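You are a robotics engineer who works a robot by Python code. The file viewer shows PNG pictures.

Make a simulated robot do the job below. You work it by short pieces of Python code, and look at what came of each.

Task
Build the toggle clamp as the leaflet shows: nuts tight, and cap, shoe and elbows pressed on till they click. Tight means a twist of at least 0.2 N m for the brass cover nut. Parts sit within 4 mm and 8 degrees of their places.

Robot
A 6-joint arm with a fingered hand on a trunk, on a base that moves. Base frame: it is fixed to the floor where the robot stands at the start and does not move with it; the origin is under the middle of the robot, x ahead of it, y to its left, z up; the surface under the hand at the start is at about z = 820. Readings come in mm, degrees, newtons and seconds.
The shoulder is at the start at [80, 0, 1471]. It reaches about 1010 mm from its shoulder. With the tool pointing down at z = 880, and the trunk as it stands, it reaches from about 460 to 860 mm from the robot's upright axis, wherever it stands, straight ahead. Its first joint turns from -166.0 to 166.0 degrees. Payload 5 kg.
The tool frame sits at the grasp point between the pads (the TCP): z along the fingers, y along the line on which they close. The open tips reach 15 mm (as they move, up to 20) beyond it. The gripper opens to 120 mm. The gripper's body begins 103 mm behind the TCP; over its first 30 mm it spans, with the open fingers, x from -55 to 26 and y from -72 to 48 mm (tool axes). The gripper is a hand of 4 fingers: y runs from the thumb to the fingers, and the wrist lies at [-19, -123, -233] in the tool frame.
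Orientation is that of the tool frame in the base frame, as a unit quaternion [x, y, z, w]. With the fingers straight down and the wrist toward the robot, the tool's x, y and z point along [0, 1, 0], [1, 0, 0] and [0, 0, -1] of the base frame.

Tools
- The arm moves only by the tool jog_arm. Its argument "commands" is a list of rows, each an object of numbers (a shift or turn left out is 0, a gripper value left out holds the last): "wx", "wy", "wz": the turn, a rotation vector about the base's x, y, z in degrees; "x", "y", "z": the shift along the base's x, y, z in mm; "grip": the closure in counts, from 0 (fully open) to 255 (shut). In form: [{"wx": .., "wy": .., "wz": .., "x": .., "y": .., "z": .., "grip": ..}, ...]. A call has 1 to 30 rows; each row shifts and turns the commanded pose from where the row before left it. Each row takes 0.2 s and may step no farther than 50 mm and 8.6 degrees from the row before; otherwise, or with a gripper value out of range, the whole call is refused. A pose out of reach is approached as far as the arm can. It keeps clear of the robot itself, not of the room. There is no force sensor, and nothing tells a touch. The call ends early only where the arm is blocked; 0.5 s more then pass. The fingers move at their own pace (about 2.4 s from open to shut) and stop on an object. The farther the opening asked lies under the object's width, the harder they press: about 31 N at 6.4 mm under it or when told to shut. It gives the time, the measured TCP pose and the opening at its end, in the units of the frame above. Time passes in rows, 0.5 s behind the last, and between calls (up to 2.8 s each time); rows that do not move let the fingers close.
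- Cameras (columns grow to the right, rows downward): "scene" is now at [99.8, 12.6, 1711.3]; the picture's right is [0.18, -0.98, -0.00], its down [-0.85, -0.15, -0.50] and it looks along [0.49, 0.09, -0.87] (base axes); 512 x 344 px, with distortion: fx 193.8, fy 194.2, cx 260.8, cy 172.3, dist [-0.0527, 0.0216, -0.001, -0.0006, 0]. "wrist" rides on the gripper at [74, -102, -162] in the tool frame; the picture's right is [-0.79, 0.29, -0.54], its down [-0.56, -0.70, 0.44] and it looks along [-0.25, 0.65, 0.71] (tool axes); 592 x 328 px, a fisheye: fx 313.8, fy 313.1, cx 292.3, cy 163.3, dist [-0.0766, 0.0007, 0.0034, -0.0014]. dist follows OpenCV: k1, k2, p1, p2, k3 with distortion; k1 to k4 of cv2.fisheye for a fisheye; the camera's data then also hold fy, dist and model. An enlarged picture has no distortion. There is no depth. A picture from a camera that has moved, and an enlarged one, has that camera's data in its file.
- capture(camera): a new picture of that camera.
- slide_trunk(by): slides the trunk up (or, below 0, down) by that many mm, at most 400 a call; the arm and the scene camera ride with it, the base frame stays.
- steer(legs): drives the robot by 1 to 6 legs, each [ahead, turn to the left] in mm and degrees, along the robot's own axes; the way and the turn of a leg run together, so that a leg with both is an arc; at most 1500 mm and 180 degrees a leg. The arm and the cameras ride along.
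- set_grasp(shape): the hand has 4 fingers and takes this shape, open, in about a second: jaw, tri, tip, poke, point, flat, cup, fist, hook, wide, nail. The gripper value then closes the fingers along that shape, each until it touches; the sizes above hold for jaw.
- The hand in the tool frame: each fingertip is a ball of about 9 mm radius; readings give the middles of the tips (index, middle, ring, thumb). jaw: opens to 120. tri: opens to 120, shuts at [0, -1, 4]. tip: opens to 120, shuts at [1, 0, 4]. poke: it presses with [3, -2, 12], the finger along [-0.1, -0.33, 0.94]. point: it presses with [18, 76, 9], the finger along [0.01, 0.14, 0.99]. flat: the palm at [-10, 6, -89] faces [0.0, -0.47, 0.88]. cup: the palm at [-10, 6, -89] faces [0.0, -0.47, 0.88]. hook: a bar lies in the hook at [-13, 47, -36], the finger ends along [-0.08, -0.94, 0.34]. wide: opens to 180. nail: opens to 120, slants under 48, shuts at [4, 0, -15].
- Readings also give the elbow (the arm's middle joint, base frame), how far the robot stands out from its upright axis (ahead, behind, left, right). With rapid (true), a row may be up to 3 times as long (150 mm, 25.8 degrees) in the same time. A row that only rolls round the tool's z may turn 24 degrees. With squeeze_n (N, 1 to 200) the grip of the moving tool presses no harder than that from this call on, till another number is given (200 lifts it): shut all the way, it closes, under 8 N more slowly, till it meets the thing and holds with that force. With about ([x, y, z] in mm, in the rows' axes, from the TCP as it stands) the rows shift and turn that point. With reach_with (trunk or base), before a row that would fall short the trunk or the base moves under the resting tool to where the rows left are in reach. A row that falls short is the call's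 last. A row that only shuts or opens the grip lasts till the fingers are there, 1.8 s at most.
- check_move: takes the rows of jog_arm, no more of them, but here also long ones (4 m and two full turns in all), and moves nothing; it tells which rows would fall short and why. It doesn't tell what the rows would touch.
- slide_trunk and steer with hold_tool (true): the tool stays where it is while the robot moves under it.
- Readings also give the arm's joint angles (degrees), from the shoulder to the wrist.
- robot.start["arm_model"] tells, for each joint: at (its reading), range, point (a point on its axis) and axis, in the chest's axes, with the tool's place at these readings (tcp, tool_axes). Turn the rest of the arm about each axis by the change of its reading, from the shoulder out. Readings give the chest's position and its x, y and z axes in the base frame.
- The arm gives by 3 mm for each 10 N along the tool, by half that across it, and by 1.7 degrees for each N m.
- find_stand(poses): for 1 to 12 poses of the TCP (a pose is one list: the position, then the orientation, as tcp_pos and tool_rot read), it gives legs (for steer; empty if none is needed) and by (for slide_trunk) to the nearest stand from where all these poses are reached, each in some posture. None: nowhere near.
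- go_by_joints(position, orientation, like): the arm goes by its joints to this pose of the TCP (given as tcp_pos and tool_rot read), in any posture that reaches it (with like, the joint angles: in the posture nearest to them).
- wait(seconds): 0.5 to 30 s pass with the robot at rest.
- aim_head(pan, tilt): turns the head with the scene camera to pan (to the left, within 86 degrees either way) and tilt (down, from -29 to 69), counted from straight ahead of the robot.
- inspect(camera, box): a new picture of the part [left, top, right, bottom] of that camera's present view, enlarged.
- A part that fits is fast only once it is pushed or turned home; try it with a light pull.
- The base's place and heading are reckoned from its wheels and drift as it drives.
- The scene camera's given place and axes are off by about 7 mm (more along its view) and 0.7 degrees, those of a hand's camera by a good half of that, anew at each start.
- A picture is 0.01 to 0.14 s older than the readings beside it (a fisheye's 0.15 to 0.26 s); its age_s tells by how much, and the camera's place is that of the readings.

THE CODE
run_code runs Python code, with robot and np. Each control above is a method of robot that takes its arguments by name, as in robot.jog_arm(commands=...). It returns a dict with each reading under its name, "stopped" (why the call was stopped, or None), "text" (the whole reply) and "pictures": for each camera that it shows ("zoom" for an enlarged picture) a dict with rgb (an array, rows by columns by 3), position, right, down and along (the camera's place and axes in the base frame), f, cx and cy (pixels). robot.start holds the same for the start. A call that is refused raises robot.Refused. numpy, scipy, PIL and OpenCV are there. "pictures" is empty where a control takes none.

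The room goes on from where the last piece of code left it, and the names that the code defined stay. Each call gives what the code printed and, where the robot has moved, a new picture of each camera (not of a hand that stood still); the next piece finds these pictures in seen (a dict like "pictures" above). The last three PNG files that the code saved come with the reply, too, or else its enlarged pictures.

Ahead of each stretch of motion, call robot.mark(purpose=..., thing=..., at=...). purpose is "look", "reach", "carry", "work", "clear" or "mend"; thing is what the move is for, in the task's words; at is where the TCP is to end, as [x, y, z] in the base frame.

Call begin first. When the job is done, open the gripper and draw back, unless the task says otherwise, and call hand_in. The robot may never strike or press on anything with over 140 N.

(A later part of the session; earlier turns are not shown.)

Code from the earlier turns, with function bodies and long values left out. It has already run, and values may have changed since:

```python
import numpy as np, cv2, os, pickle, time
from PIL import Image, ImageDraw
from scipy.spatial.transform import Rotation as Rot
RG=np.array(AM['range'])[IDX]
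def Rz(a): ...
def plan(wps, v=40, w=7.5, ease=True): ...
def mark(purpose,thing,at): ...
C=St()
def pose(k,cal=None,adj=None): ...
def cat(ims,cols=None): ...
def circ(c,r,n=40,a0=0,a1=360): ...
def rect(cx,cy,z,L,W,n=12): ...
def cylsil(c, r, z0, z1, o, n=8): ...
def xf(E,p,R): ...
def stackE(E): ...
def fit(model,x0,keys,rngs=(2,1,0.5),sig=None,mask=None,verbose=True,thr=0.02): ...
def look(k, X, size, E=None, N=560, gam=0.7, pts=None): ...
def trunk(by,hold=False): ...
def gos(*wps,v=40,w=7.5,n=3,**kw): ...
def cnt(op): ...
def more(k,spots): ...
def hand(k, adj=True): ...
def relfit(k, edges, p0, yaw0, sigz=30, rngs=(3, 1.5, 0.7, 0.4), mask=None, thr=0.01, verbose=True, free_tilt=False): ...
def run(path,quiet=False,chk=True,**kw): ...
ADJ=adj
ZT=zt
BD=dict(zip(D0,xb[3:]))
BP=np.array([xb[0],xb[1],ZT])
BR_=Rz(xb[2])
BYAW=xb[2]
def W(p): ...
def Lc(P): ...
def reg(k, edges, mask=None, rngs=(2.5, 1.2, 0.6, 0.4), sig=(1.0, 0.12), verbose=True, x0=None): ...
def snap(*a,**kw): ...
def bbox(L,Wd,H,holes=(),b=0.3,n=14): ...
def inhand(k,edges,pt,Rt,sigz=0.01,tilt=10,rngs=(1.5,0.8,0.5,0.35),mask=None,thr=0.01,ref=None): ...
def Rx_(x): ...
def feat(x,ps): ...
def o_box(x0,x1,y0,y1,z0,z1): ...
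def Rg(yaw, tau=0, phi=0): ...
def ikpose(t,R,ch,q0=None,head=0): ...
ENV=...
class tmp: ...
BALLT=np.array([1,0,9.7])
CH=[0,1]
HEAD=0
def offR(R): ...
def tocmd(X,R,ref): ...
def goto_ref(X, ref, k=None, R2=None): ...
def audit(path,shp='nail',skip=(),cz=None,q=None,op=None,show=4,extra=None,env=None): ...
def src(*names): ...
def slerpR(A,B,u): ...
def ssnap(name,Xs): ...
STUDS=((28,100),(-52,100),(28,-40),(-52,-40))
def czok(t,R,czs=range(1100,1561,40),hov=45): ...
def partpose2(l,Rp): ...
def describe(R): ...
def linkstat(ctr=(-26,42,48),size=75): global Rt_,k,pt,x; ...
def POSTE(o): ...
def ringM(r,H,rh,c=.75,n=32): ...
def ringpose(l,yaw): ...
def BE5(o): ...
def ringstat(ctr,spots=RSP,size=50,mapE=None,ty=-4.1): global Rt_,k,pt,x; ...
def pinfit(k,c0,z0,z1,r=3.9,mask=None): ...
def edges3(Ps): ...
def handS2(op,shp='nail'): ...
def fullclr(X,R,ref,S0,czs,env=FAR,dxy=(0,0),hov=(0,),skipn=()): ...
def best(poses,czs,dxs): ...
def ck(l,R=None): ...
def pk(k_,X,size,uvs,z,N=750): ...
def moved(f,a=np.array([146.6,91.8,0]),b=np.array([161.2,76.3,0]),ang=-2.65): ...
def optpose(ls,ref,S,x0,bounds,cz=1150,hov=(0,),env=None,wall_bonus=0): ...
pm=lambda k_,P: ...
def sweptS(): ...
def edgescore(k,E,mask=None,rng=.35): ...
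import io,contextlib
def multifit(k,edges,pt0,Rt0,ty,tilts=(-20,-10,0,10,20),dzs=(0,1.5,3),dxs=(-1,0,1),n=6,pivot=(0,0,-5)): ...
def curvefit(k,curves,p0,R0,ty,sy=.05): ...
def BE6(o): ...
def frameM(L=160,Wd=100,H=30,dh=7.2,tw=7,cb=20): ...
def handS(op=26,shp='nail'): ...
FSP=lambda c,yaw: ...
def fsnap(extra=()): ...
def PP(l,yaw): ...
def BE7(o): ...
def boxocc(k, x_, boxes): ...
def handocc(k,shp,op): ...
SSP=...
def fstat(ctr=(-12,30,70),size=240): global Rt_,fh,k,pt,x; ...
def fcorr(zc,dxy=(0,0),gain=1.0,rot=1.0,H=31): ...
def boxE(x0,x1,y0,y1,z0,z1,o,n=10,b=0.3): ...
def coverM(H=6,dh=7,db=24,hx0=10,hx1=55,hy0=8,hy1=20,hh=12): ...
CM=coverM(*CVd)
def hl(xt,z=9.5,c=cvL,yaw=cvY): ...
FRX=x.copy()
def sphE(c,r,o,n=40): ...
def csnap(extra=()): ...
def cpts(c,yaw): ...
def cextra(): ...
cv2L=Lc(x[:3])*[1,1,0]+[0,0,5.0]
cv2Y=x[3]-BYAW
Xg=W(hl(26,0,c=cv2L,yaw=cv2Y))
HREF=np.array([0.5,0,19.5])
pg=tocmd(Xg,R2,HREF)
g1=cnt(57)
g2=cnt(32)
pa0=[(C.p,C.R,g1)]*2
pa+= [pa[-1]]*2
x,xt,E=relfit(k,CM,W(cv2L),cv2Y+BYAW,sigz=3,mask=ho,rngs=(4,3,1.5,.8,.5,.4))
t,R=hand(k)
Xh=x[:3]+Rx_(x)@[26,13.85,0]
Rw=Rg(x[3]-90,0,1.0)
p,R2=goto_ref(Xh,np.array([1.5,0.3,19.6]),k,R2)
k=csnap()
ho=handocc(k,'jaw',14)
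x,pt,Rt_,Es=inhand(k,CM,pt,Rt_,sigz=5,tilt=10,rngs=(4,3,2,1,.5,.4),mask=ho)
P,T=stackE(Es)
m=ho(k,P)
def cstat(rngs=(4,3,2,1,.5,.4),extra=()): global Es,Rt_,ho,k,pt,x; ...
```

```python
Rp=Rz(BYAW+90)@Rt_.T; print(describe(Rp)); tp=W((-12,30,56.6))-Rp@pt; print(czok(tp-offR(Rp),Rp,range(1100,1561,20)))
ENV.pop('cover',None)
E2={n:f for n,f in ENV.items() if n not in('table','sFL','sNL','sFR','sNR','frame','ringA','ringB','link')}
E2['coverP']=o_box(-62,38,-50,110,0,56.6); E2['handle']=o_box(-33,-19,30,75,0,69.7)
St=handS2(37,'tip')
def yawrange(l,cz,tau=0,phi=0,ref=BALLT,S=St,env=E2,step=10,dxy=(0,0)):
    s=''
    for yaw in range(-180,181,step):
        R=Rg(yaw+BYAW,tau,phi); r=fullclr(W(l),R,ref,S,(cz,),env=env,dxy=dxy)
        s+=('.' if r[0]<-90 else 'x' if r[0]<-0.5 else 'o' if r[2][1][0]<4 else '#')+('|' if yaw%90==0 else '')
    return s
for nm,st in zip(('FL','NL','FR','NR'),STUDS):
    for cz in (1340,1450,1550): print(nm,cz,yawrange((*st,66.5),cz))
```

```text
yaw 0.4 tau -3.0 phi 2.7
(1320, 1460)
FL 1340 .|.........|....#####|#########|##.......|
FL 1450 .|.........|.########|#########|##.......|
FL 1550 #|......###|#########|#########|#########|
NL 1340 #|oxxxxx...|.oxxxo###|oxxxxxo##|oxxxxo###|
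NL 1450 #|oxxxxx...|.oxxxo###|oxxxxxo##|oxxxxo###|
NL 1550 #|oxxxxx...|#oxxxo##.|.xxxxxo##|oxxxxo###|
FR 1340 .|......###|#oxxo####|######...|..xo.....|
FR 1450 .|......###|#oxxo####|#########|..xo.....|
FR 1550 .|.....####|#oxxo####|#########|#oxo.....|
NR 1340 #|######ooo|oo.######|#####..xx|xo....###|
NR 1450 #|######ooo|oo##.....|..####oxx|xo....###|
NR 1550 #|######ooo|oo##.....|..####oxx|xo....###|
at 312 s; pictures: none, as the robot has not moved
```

```python
E2.pop('coverP',None)
def ikok(t,R,cz,dxy=(0,0),m=2):
    q,e=ikpose(t-offR(R),R,np.array([CH[0]+dxy[0],CH[1]+dxy[1],cz]),head=HEAD)
    return e<.1 and np.minimum(q-RG[:,0],RG[:,1]-q)[[1,3,4,5]].min()>m and 12<q[2]<144 and q[1]>-14
def yawreach(l,cz,tau=0,phi=0,ref=BALLT,step=10,dxy=(0,0)):
    s=''
    for yaw in range(-180,181,step):
        R=Rg(yaw+BYAW,tau,phi); s+=('#' if ikok(W(l)-R@ref,R,cz,dxy) else '.')+('|' if yaw%90==0 else '')
    return s
def yawclr(l,tau=0,phi=0,ref=BALLT,S=St,env=E2,step=10):
    s=''; nm=set()
    for yaw in range(-180,181,step):
        R=Rg(yaw+BYAW,tau,phi); d,_,c,_=fullclr(W(l),R,ref,S,(),env=env); s+=('x' if d<0 else 'o' if d<4 else '#')+('|' if yaw%90==0 else '')
        if d<4: nm.add(c[0][1:])
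    return s,nm
for nm,st in zip(('FL','NL','FR','NR'),STUDS):
    print(nm,'clr ',*yawclr((*st,66.5)))
    for cz in (1340,1400,1450,1500,1550): print(nm,cz,yawreach((*st,66.5),cz))
```

```text
FL clr  #|#########|#########|#########|#########| set()
FL 1340 .|.........|....#####|########.|.........|
FL 1400 .|.........|..#######|#########|.........|
FL 1450 .|.........|.########|#########|##.......|
FL 1500 .|.........|#########|#########|####.....|
FL 1550 #|......###|#########|#########|#########|
NL clr  #|oxxxxxo##|#xxxxo###|oxxxxxo##|oxxxxx###| {('thumb', 'handle'), ('index', 'handle'), ('index', 'port1'), ('thumb', 'port1')}
NL 1340 .|.........|.....####|#######..|.........|
NL 1400 .|.........|...######|#########|.........|
NL 1450 .|.........|..######.|..#######|#........|
NL 1500 .|.........|.######..|...######|###......|
NL 1550 .|.........|#######..|...######|####.....|
FR clr  #|#########|#oxxo####|#########|#oxxo####| {('index', 'crank'), ('thumb', 'crank')}
FR 1340 .|.........|..#######|######...|.........|
FR 1400 .|.........|.########|#######..|.........|
FR 1450 .|.........|#########|#########|.........|
FR 1500 .|.......##|#########|#########|#........|
FR 1550 .|.....####|#########|#########|####.....|
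NR clr  #|######oox|oo#######|######oxx|xxo######| {('index', 'postN'), ('thumb', 'postN')}
NR 1340 .|.........|...######|#####....|.........|
NR 1400 .|.........|.####....|.######..|.........|
NR 1450 .|.........|####.....|..######.|.........|
NR 1500 .|........#|####.....|..#######|.........|
NR 1550 .|.......##|####.....|...######|##.......|
at 312 s; pictures: none, as the robot has not moved
```

```python
DZ=220
with tmp(C.p+[0,0,DZ],C.R,255):
    pa=plan([PP([20,62,118],86),PP([-12,30,97],90),PP([-12,30,89.5],90)],v=32,w=6)
pa+=[pa[-1]]*3
q=audit(pa,'jaw',skip=('table',),op=14,extra=cextra(),cz=1142+DZ,show=8); print(np.round(q))
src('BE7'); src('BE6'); print(SSP)
```

```text
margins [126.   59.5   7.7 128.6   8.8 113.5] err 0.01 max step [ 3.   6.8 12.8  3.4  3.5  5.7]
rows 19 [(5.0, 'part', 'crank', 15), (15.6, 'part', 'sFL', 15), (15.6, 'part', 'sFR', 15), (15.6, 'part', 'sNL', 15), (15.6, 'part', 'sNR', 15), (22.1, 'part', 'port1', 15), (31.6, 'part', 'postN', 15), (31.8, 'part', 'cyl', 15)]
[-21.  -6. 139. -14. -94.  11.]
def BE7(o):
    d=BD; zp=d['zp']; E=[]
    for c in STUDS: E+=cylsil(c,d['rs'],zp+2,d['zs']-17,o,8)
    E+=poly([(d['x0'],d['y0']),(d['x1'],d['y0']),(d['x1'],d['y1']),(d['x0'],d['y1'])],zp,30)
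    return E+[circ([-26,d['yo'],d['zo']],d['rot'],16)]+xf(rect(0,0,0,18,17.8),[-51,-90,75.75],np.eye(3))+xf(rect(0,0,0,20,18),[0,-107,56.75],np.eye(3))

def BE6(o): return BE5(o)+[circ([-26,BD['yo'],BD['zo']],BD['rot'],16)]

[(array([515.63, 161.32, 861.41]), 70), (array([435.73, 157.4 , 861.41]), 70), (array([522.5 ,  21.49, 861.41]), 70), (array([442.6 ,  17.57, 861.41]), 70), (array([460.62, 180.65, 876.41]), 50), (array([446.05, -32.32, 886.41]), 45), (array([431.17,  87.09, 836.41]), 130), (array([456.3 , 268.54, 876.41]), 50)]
at 312 s; pictures: none, as the robot has not moved
```

```python
trunk(DZ)
pa=plan([PP([20,62,118],86),PP([-12,30,97],90),PP([-12,30,89.5],90)],v=32,w=6); pa+=[pa[-1]]*3
run(pa); print(C.r['fingertips'])
cstat(extra=SSP+[(W((-62,30,40)),120),(W((-26,215,60)),50)])
```

```text
t 315.3 tcp [763.5, 395.7, 1081.1] yaw -30.9 dev [-3.1 -1.2 -1.1] [0.36 0.16 0.31] open 6.2 elb [382.1, 239.6, 1226.4] q [-38  66  46 -35 -94  61] stop None
chest [0.8, 0.7, 1359.6] 217.29999999999995
t 319.3 tcp [462.3, 112.6, 925.3] yaw 3.2 dev [-2.7 -1.2  0.1] [0.33 0.02 0.06] open 6.6 elb [71.1, -5.2, 950.9] q [-21  -7 139 -14 -95  12] stop None
[[8.9, 12.8, 5.1], [-13.9, 13.4, 4.8], [-36.2, 7.6, 0.4], [1.1, -12.7, 3.1]]
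view w111
x [478.15  88.24 905.13  91.73   0.16  -0.86] sd [0.06 0.04 0.08 0.03 0.07 0.1 ]
  w111 251/416 med 0.10
  tool [-24.38  13.09  21.96] local [-13.03  28.84  88.72] yaw 88.92 tilt [ 0.16 -0.86]
[-2.3  -0.99  0.09]
change [ 0.11 -0.74  0.11] [-0.79 -0.23  1.15] handle z [np.float64(20.3), np.float64(21.4), np.float64(19.8)]
[[ 35.54 -52.08  83.48]
 [-64.43 -50.19  81.97]
 [ 38.56 107.89  83.86]
 [-61.42 109.78  82.36]]
at 319 s; pictures: scene, wrist, a.png
```

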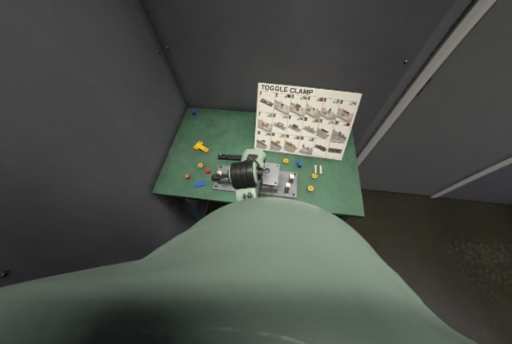

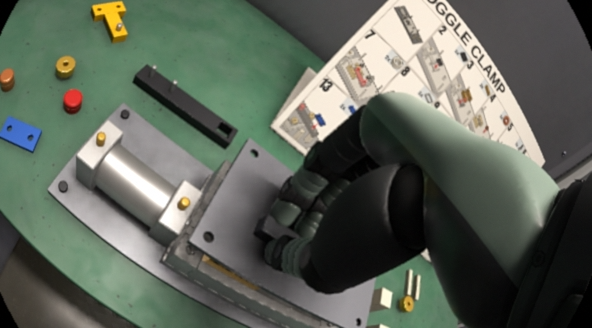

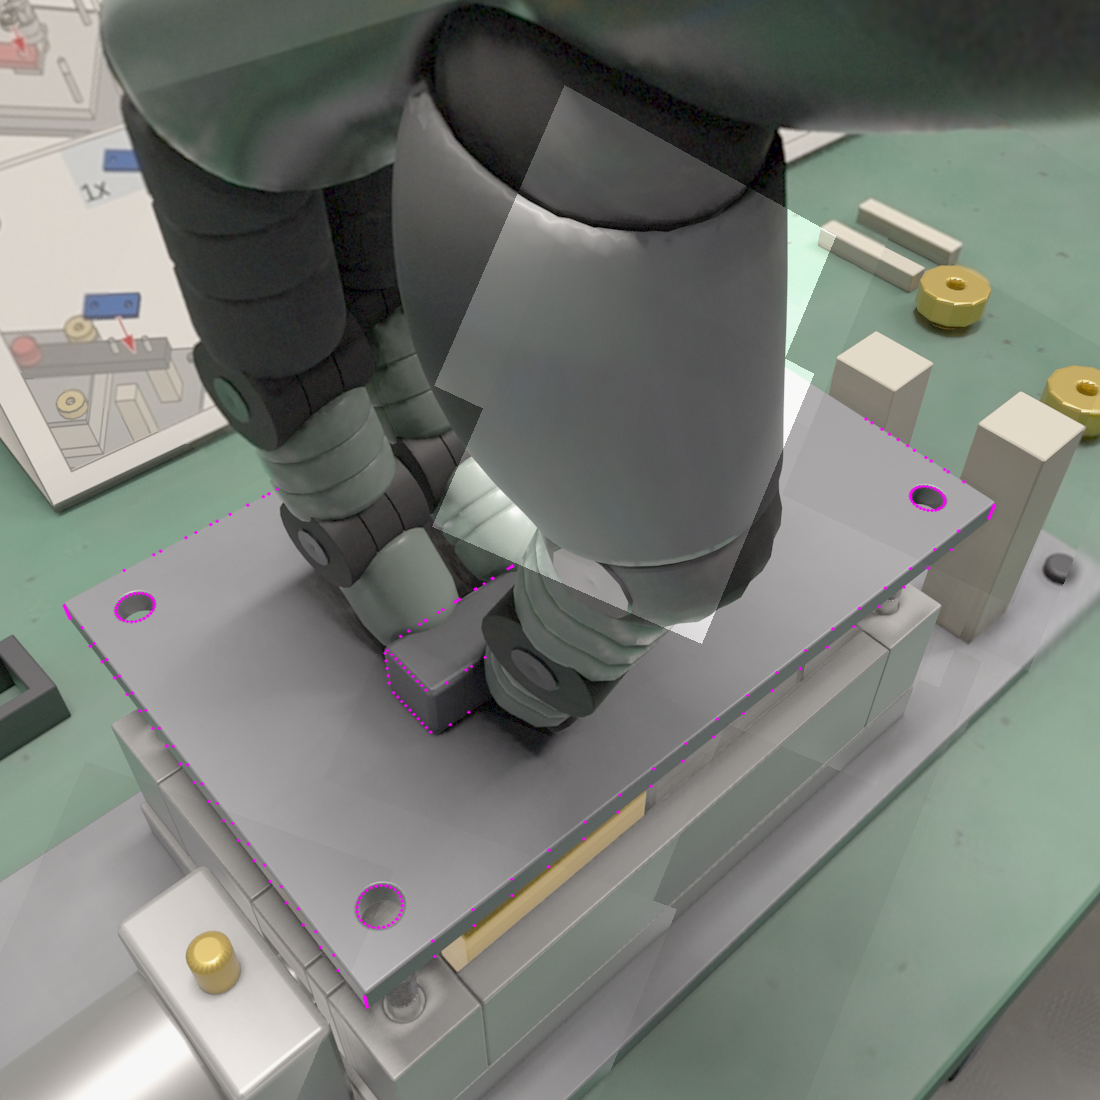

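```python
def studE(c,o,z0=52,z1=67.5,top=True):
    E=cylsil(c,2.9,z0,z1,o,10)
    return E+([circ([*c,69.2],2.0,14)] if top else [])
ims=[]
for kk in ('w100','w98'):
  for c in STUDS[:2]+STUDS[3:] if isinstance(STUDS,list) else STUDS[[0,1,3]]:
    def m(v,k_): return xf(studE(np.array(c)+v[:2],Lc(pose(k_)[0])),BP+[0,0,v[2]],BR_)
    v=fit(m,[0,0,0],[kk],rngs=(.8,.5,.3),sig=[3,3,.01],thr=.01,verbose=False); print(kk,c,v)
    if kk=='w100': ims.append(look(kk,W((*c,60)),36,m(v,kk),N=500))
cat(ims).save('a.png'); print(Lc(FRX[:3]),FRX[3]-BYAW, BD)
```

```text
Traceback (most recent call last):
  File "code244", line 6, in <module>
    for c in STUDS[:2]+STUDS[3:] if isinstance(STUDS,list) else STUDS[[0,1,3]]:
                                                                ~~~~~^^^^^^^^^
TypeError: tuple indices must be integers or slices, not list
at 319 s; pictures: none, as the robot has not moved
```

```python
ims=[]
for kk in ('w100','w98'):
  for c in [STUDS[i] for i in (0,1,3)]:
    def m(v,k_): return xf(studE(np.array(c)+v[:2],Lc(pose(k_)[0])),BP+[0,0,v[2]],BR_)
    v=fit(m,[0,0,0],[kk],rngs=(.8,.5,.3),sig=[3,3,.01],thr=.01,verbose=False); print(kk,c,v)
    if kk=='w100': ims.append(look(kk,W((*c,60)),36,m(v,kk),N=500))
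cat(ims).save('a.png'); print(Lc(FRX[:3]),FRX[3]-BYAW, BD)
```

```text
w100 (28, 100) [-0.1   0.73  0.  ]
w100 (-52, 100) [-0.25  0.71  0.  ]
w100 (-52, -40) [-0.1   0.22  0.  ]
w98 (28, 100) [-0.1   0.71  0.  ]
w98 (-52, 100) [-0.29  0.65  0.  ]
w98 (-52, -40) [-0.15  0.13  0.  ]
[-12.2   30.67  50.72] 90.32788863011912 {'zp': np.float64(19.702692848473294), 'zs': np.float64(69.16557662660337), 'rst': np.float64(1.988670916204665), 'rs': np.float64(2.915508661817138), 'dy': np.float64(-0.058768436061872646), 'rd': np.float64(2.4383747597028886), 'rdt': np.float64(1.3415588558066265), 'zd': np.float64(33.27573739776014), 'rp': np.float64(4.910148467716914), 'rpt': 3.3, 'zv': 44.1, 'yp': np.float64(52.885625172005184), 'rq': np.float64(3.906132919240082), 'rqt': 2.5, 'zq': 50.2, 'x0': np.float64(-61.60255772135205), 'x1': np.float64(37.673265162634536), 'y0': np.float64(-49.63980415622499), 'y1': np.float64(111.60314067643563), 'yo': np.float64(122.21461187037491), 'zo': 63, 'rot': 2.5}
at 319 s; pictures: a.png
```

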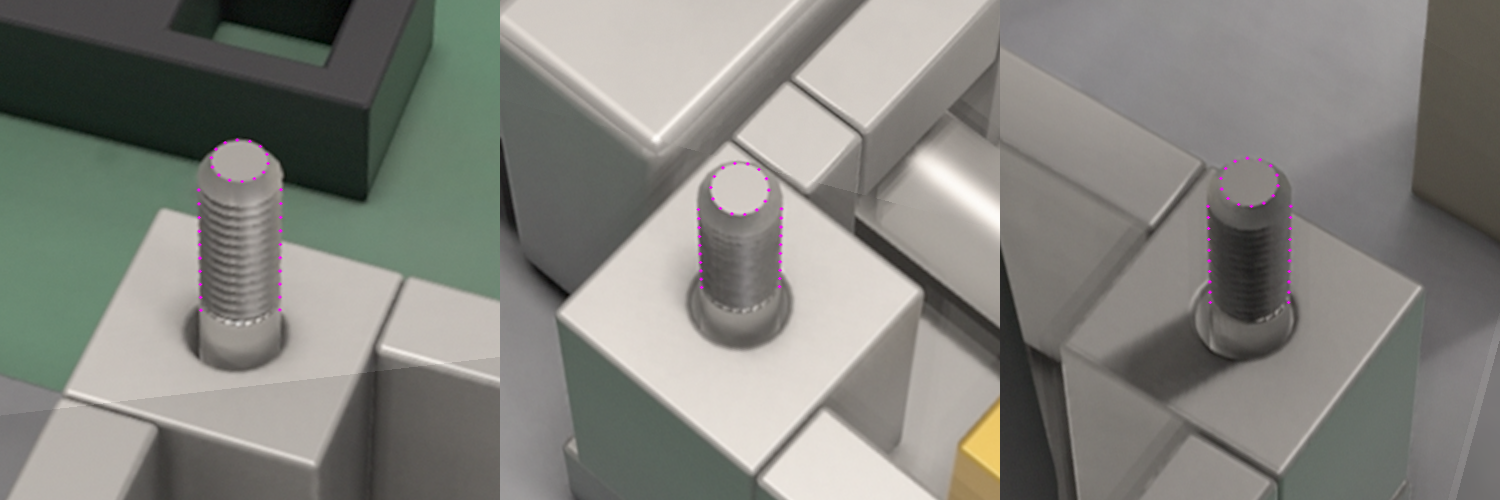

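```python
FRL=np.array([-12.05,30.1,50.7]); FRY=90.3
def frameOut(o): 
    Q=Rz(FRY); return xf(bbox(160,100,31,(),n=18)(Q.T@(o-FRL)),FRL,Q)
def BE8(o):
    return frameOut(o)+[circ([-26,BD['yo'],BD['zo']],BD['rot'],16)]+xf(rect(0,0,0,18,17.8),[-51,-90,75.75],np.eye(3))+xf(rect(0,0,0,20,18),[0,-107,56.75],np.eye(3))+sum([cylsil(c,2.9,51.5,66,o,10) for c in STUDS],[])
CB=[(-80,80,-50,50,-5.8,0),(0,45,7,21,0,13)]
def cstat2(new=True,ctr=(-12,30,70),size=240):
    global k,x,pt,Rt_,ho,Es,ch_
    pt0,Rt0=pt.copy(),Rt_.copy()
    if new: k=csnap(SSP+[(W((-62,30,40)),120),(W((0,-107,56)),45)])
    ADJ.pop(k,None); ho=handocc(k,'jaw',14)
    with contextlib.redirect_stdout(io.StringIO()): x,p_,R_,Es=inhand(k,CM,pt,Rt_,sigz=5,tilt=10,rngs=(2,1,.5,.4),mask=ho)
    bo=boxocc(k,x,CB); E=reg(k,BE8,mask=lambda k_,P:ho(k_,P)&bo(k_,P),rngs=(2,1,.6,.4,.3)); ho=handocc(k,'jaw',14)
    x,pt,Rt_,Es=inhand(k,CM,p_,R_,sigz=5,tilt=10,rngs=(.5,.4,.3),mask=ho); bo=boxocc(k,x,CB)
    print('change',pt-pt0,np.degrees(Rot.from_matrix(Rt_@Rt0.T).as_rotvec()))
    ch_=feat(x,[[a,b,-5.8] for a in(70,-70) for b in (40,-40)]); err=np.array([f_[:2]-min(STUDS,key=lambda c:np.hypot(*(f_[:2]-c))) for f_ in ch_]); print(np.c_[ch_,err]); print('map-cmd',hand(k)[0]-C.p,C.r['fingertips'])
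    P,T=stackE(E); m=ho(k,P)&bo(k,P); P2,T2=stackE(Es); m2=ho(k,P2)
    Image.fromarray(look(k,W(ctr),size,[(P[m],T[m]),(P2[m2],T2[m2])],N=1300)).save('a.png')
cstat2(False)
```

```text
x [-0.76  0.32 -0.59  0.01 -0.    0.15] sd [0.26 0.23 0.23 0.05 0.06 0.03]
  w111 167/368 med 0.05
x [477.63  88.92 904.55  91.9    0.22  -0.85] sd [0.06 0.03 0.08 0.03 0.07 0.09]
  w111 242/416 med 0.08
  tool [-24.39  13.06  21.94] local [-13.51  29.55  88.13] yaw 89.09 tilt [ 0.22 -0.85]
change [-0.   -0.02 -0.03] [ 0.    0.04 -0.02]
[[-52.3  100.19  81.96  -0.3    0.19]
 [ 27.68  98.92  83.16  -0.32  -1.08]
 [-54.52 -39.79  81.51  -2.52   0.21]
 [ 25.46 -41.06  82.71  -2.54  -1.06]]
map-cmd [-2.85 -0.34 -0.52] [[8.9, 12.8, 5.1], [-13.9, 13.4, 4.8], [-36.2, 7.6, 0.4], [1.1, -12.7, 3.1]]
at 319 s; pictures: a.png
```

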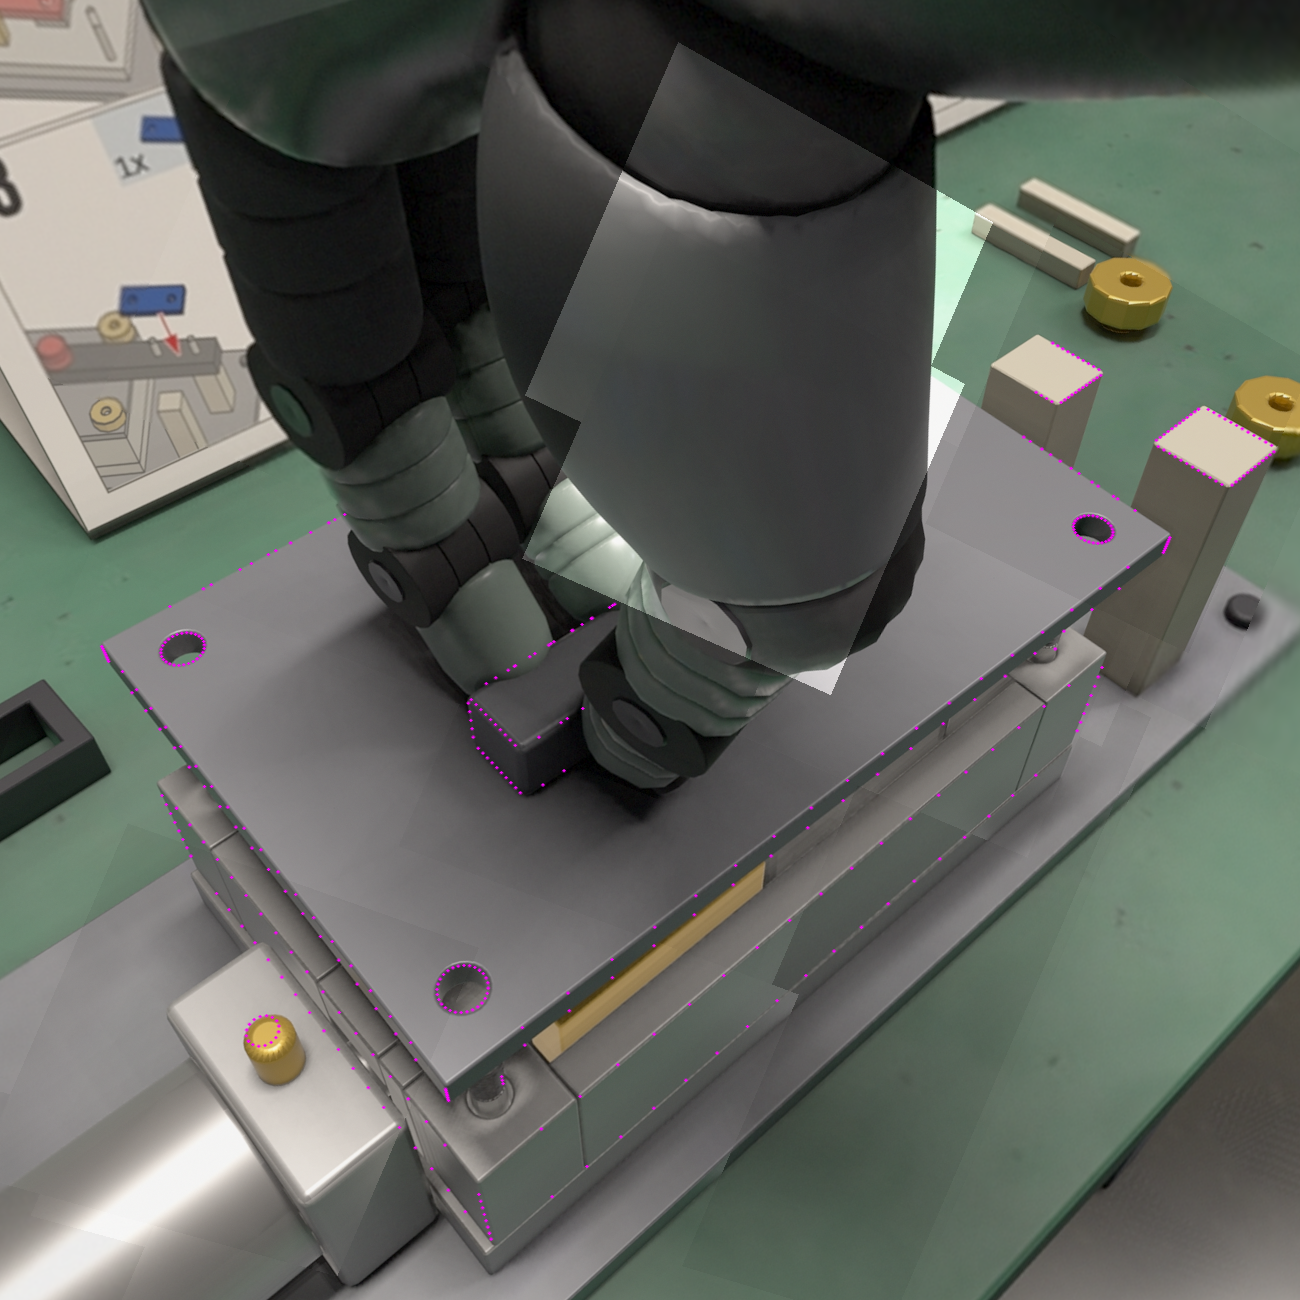

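```python
p,R2=fcorr(73.2,H=5.8)
gos((p,R2),v=3.5,n=4)
cstat2()
```

```text
t 321.0 tcp [461.8, 112.5, 916.7] yaw 4.2 dev [-4.5 -1.6  0.5] [ 0.11 -0.25  0.09] open 6.6 elb [67.9, -3.0, 954.1] q [-21  -7 138 -13 -94  11] stop None
view w112
x [ 0.23  0.46 -0.16  0.02 -0.04  0.13] sd [0.26 0.24 0.24 0.06 0.06 0.03]
  w112 163/368 med 0.07
x [478.35  89.79 896.33  92.68  -0.26  -0.36] sd [0.06 0.03 0.08 0.03 0.06 0.09]
  w112 243/416 med 0.08
  tool [-24.39  13.18  22.13] local [-12.74  30.38  79.92] yaw 89.87 tilt [-0.26 -0.36]
change [-0.    0.12  0.19] [-0.03 -0.05  0.09]
[[-52.55 100.45  73.55  -0.55   0.45]
 [ 27.45 100.26  74.03  -0.55   0.26]
 [-52.87 -39.55  74.21  -0.87   0.45]
 [ 27.13 -39.73  74.7   -0.87   0.27]]
map-cmd [-3.74  0.12  0.41] [[8.9, 12.8, 5.1], [-13.9, 13.4, 4.8], [-36.2, 7.6, 0.4], [1.1, -12.7, 3.1]]
at 321 s; pictures: scene, wrist, a.png
```

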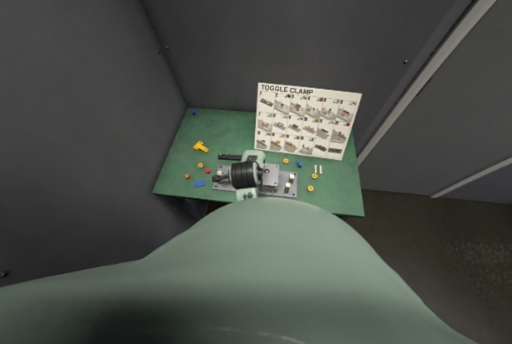

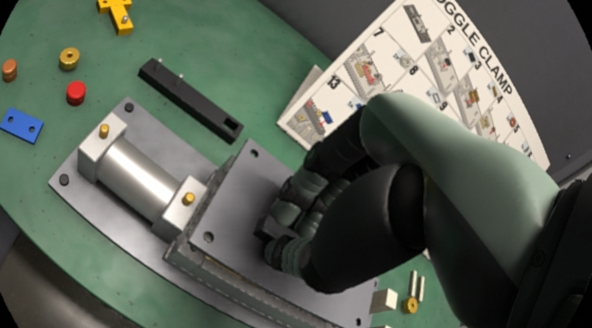

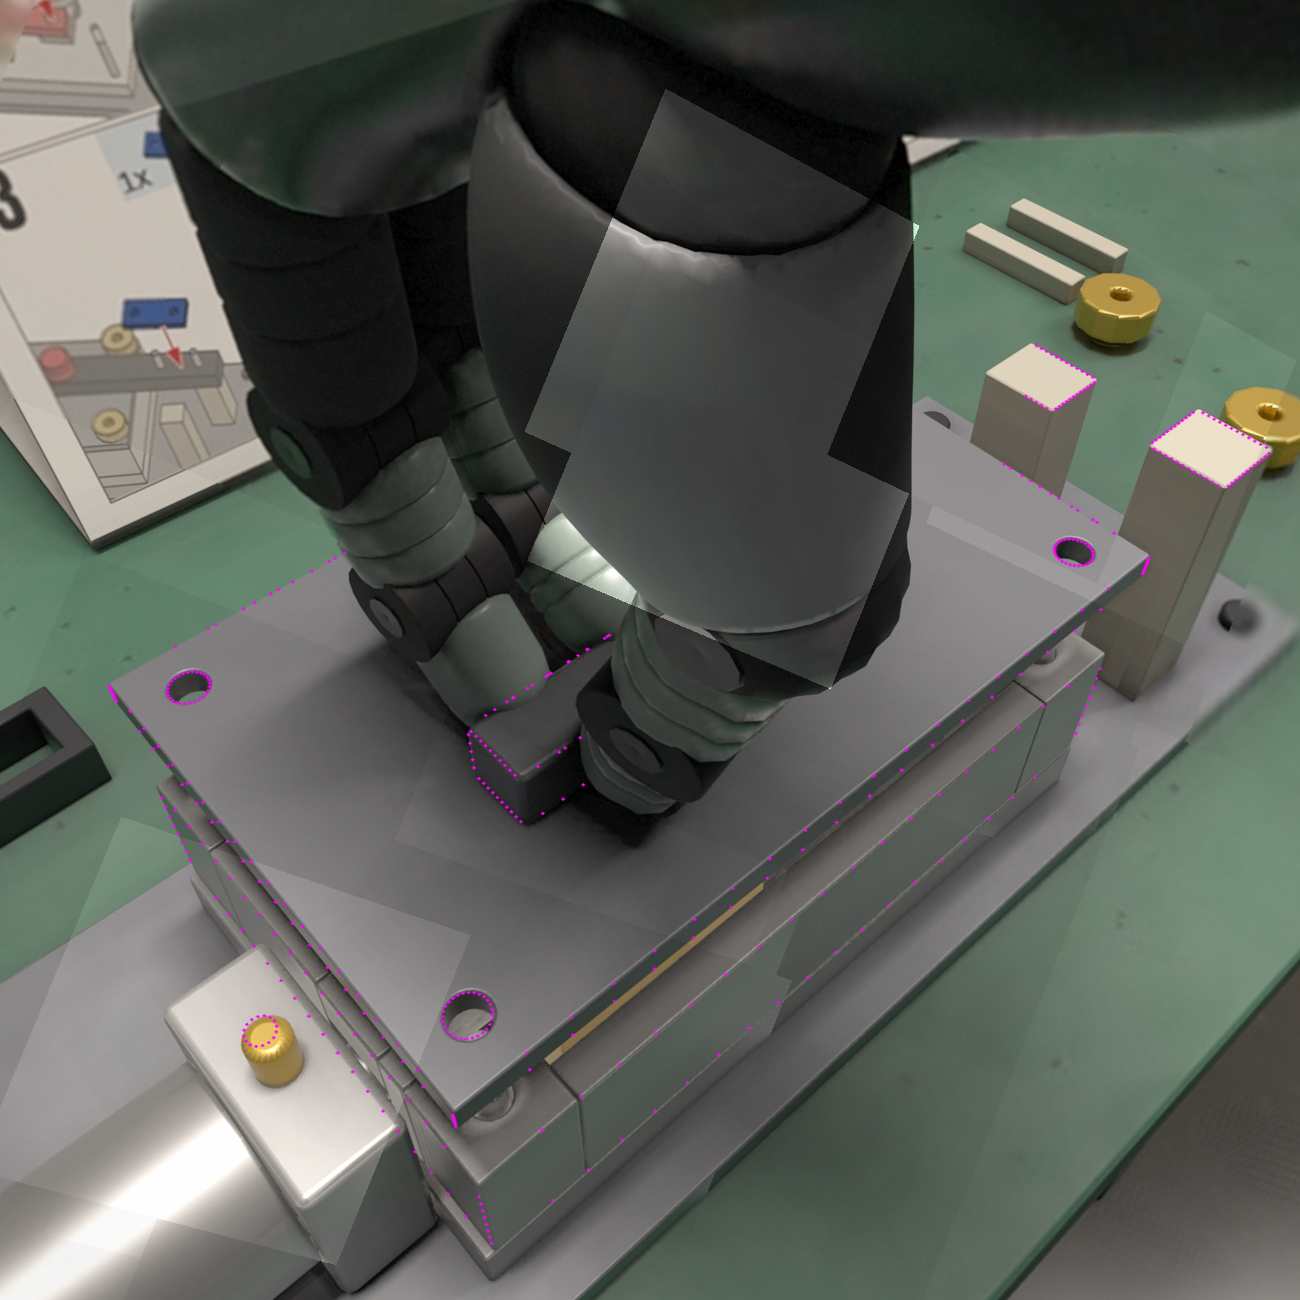

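```python
BD['yo']=121.55
p,R2=fcorr(72.0,H=5.8,rot=.8)
pa=[(p,R2,255)]*2+[(p-[0,0,d],R2,255) for d in (1.2,2.4,3.6,4.8,6,7.2)]; pa+=[pa[-1]]*3
run(pa); cstat2()
```

```text
t 323.3 tcp [463.2, 112.5, 907.6] yaw 4.4 dev [-3.9 -1.2  0.6] [0.45 0.06 0.23] open 6.6 elb [63.0, -5.6, 951.1] q [-20  -8 137 -12 -92  10] stop None
view w113
x [ 0.1   0.03 -0.4  -0.02 -0.04  0.12] sd [0.25 0.23 0.23 0.06 0.06 0.03]
  w113 162/368 med 0.06
x [478.71  88.73 886.61  93.06   0.54   0.66] sd [0.06 0.03 0.08 0.03 0.06 0.09]
  w113 243/416 med 0.08
  tool [-24.33  12.97  21.73] local [-12.44  29.3   70.2 ] yaw 90.25 tilt [0.54 0.66]
change [ 0.07 -0.21 -0.4 ] [ 0.4   0.33 -0.05]
[[-52.8   99.18  65.54  -0.8   -0.82]
 [ 27.19  99.53  64.67  -0.81  -0.47]
 [-52.19 -40.81  64.13  -0.19  -0.81]
 [ 27.8  -40.46  63.26  -0.2   -0.46]]
map-cmd [-3.87 -0.87 -0.17] [[8.9, 12.8, 5.1], [-13.9, 13.4, 4.8], [-36.2, 7.6, 0.4], [1.1, -12.7, 3.1]]
at 323 s; pictures: scene, wrist, a.png
```

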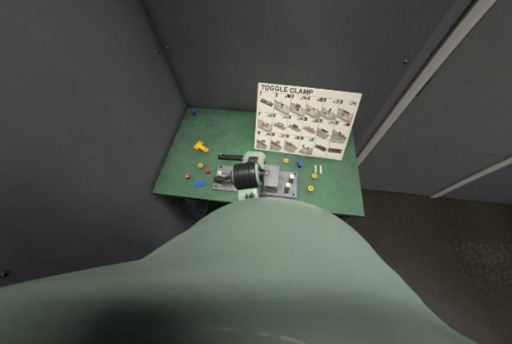

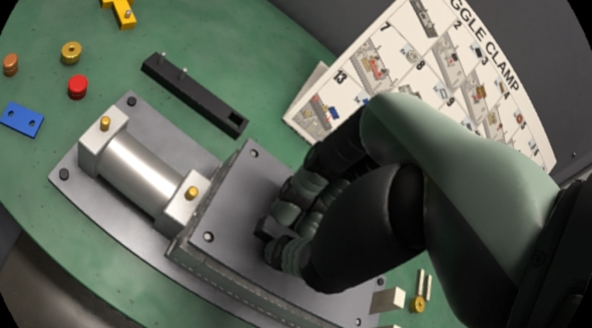

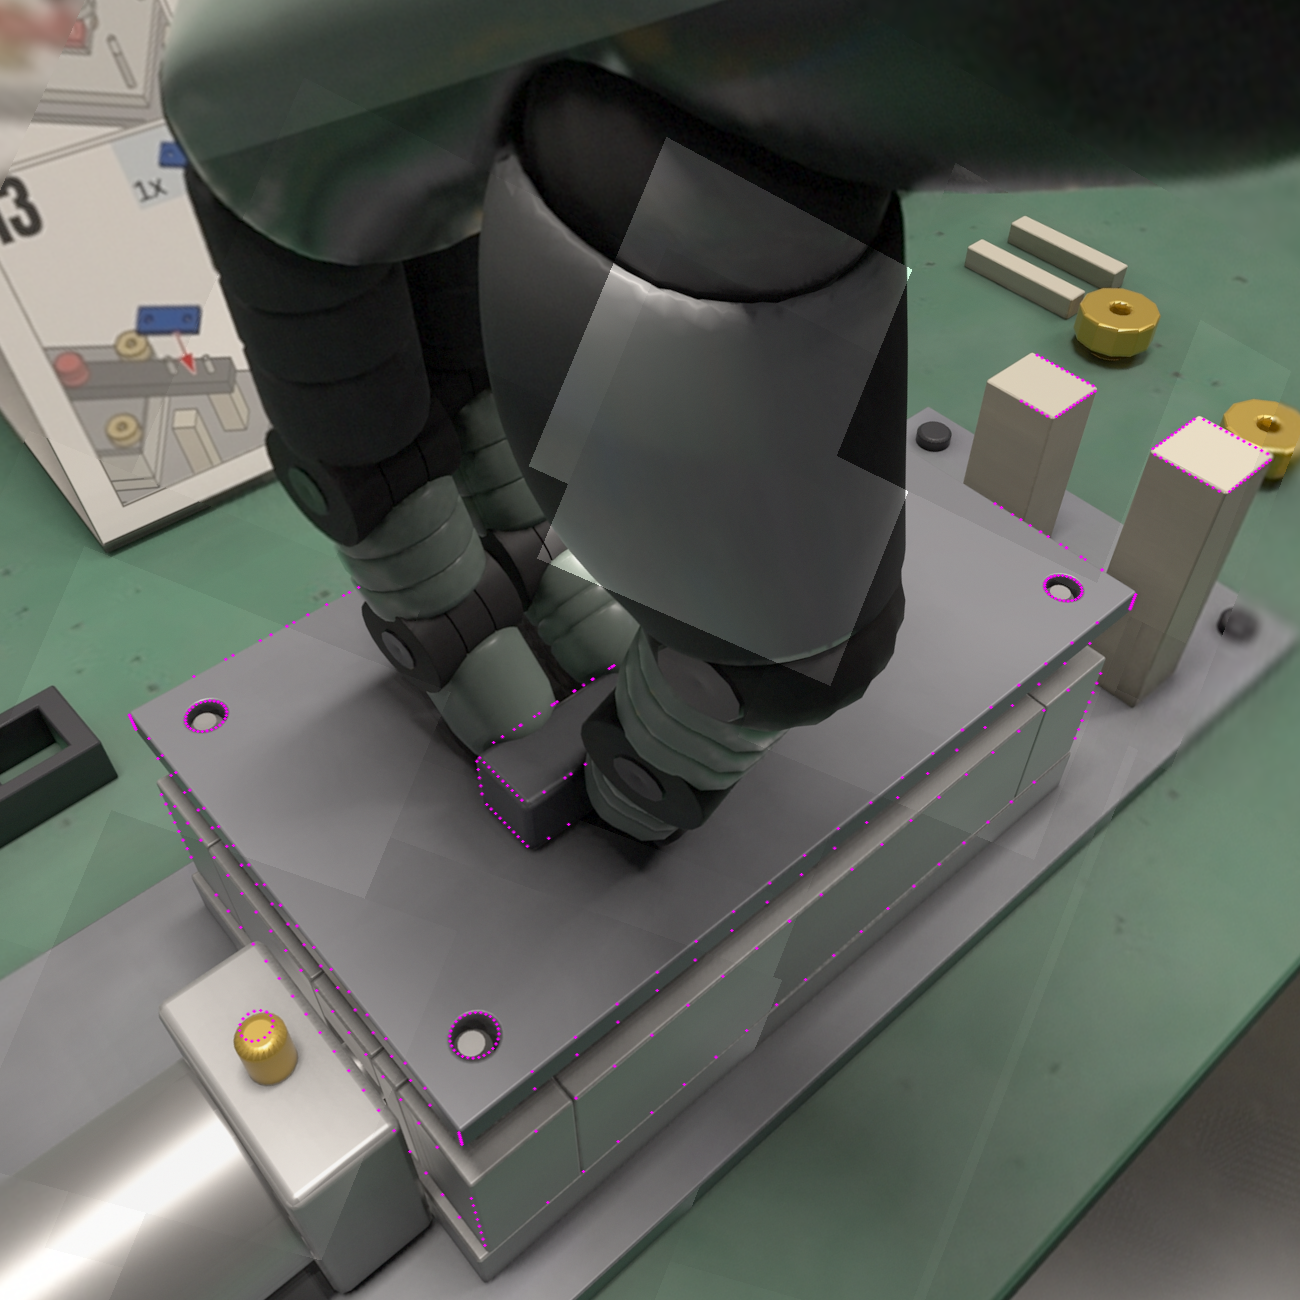

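```python
p,R2=fcorr(50.6,H=5.8,rot=.5,gain=.9)
n=8; pa=[(C.p+(p-C.p)*[min(1,(i+1)/2),min(1,(i+1)/2),(i+1)/n],slerpR(C.R,R2,min(1,(i+1)/3)),255) for i in range(n)]; pa+=[pa[-1]]*3
run(pa); cstat2()
```

```text
t 325.6 tcp [464.4, 112.9, 892.6] yaw 4.4 dev [-3.  -1.5 -0.4] [0.32 0.29 0.35] open 6.6 elb [60.4, -5.5, 953.7] q [-20  -9 135 -12 -90  11] stop None
view w114
x [ 0.46  0.5   0.66  0.02 -0.06  0.06] sd [0.23 0.2  0.21 0.05 0.06 0.03]
  w114 174/368 med 0.05
x [479.95  89.51 873.21  92.87   0.23   0.31] sd [0.06 0.04 0.08 0.03 0.07 0.09]
  w114 234/416 med 0.08
  tool [-24.41  12.88  22.05] local [-11.16  30.02  56.8 ] yaw 90.05 tilt [0.23 0.31]
change [-0.08 -0.1   0.32] [-0.3   0.03  0.09]
[[-51.25 100.01  51.5    0.75   0.01]
 [ 28.74 100.08  51.09   0.74   0.08]
 [-51.13 -39.99  50.91   0.87   0.01]
 [ 28.87 -39.92  50.5    0.87   0.08]]
map-cmd [-2.88 -0.55  0.57] [[8.9, 12.8, 5.1], [-14.1, 12.9, 4.4], [-36.2, 7.6, 0.4], [0.3, -13.9, 3.7]]
at 326 s; pictures: scene, wrist, a.png
```

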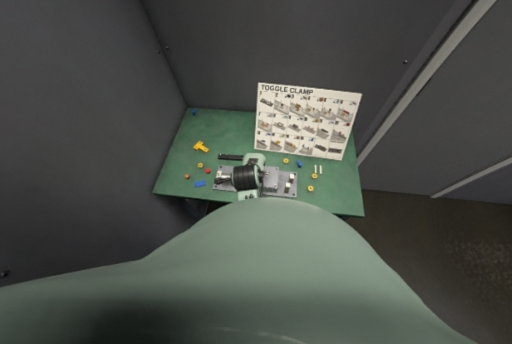

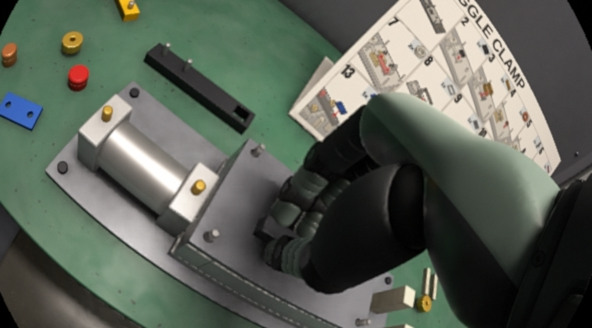

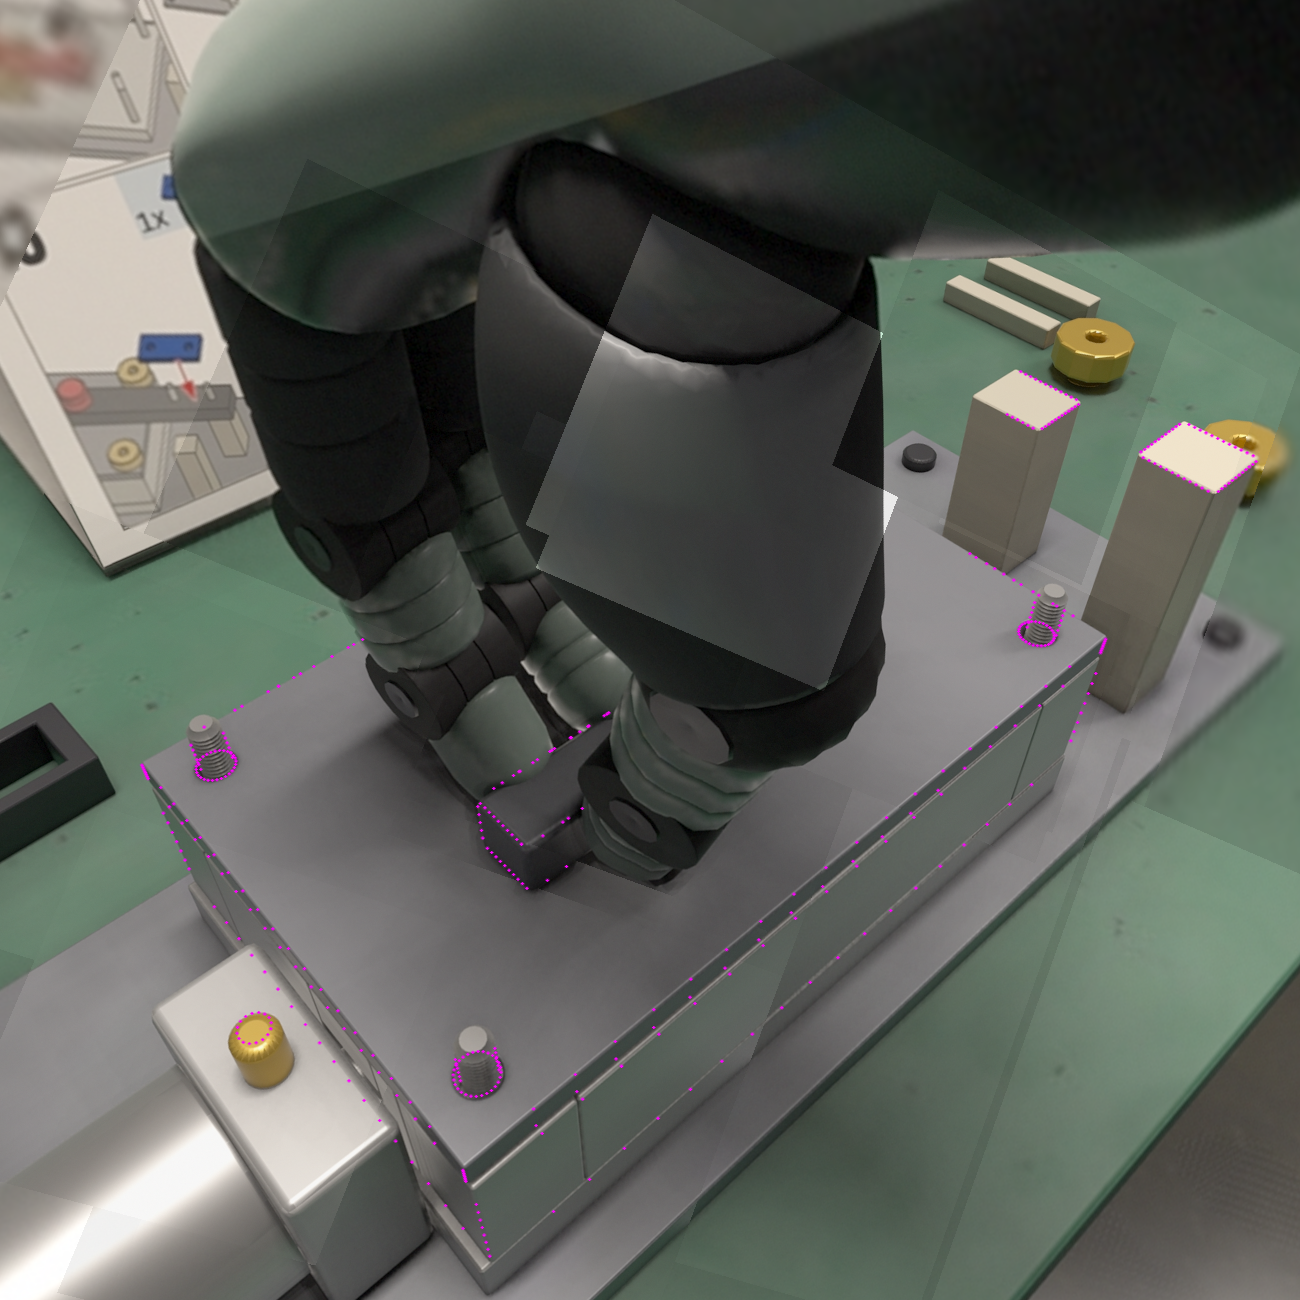

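```python
mark('clear','cover',np.array(C.r['tcp_pos'])+[0,0,45])
g=cnt(25); run([(C.p+[0,0,-.3],C.R,g)]*3); print(C.r['fingertips'])
cstat2()
NUT0={'A':(601,-15),'B':(540,-152),'C':(478,-136),'L':(507,383)}
more(k,[(np.array([a,b,ZT+8]),45) for a,b in NUT0.values()])
ssnap('s115',[np.array([a,b,ZT+8]) for a,b in list(NUT0.values())+[(587,-85),(492,60),(440,20),(520,160)]])
ims=[look(k,[*NUT0[n],ZT+8],50,N=500) for n in 'BL']+[look('w69',[*NUT0[n],ZT+8],50,N=500) for n in 'ABC']+[look('s115',[*NUT0[n],ZT+8],50,N=500) for n in 'ABCL']
cat(ims,3).save('b.png')
```

```text
t 327.5 tcp [464.0, 112.9, 892.6] yaw 4.3 dev [-3.4 -1.5 -0.1] [0.32 0.45 0.26] open 25.0 elb [60.4, -5.5, 953.7] q [-20  -9 135 -12 -90  11] stop None
[[7.4, 21.1, 4.7], [-14.5, 21.0, 5.1], [-35.8, 22.2, 0.4], [-0.3, -24.9, 4.5]]
view w115
x [ 0.54  0.65  0.47 -0.03 -0.12  0.08] sd [0.22 0.19 0.21 0.05 0.06 0.03]
  w115 184/368 med 0.06
x [480.06  89.44 872.69  92.8   -0.26  -0.13] sd [0.06 0.04 0.08 0.03 0.06 0.09]
  w115 240/416 med 0.08
  tool [-24.51  13.13  22.54] local [-11.06  29.94  56.28] yaw 89.99 tilt [-0.26 -0.13]
change [-0.11  0.25  0.49] [-0.46 -0.44  0.05]
[[-51.03  99.92  50.08   0.97  -0.08]
 [ 28.97  99.91  50.24   0.97  -0.09]
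 [-51.06 -40.08  50.72   0.94  -0.08]
 [ 28.94 -40.09  50.89   0.94  -0.09]]
map-cmd [-3.02 -0.47  0.82] [[7.4, 21.1, 4.7], [-14.5, 21.0, 5.1], [-35.8, 22.2, 0.4], [-0.3, -24.9, 4.5]]
at 328 s; pictures: scene, wrist, a.png, b.png
```

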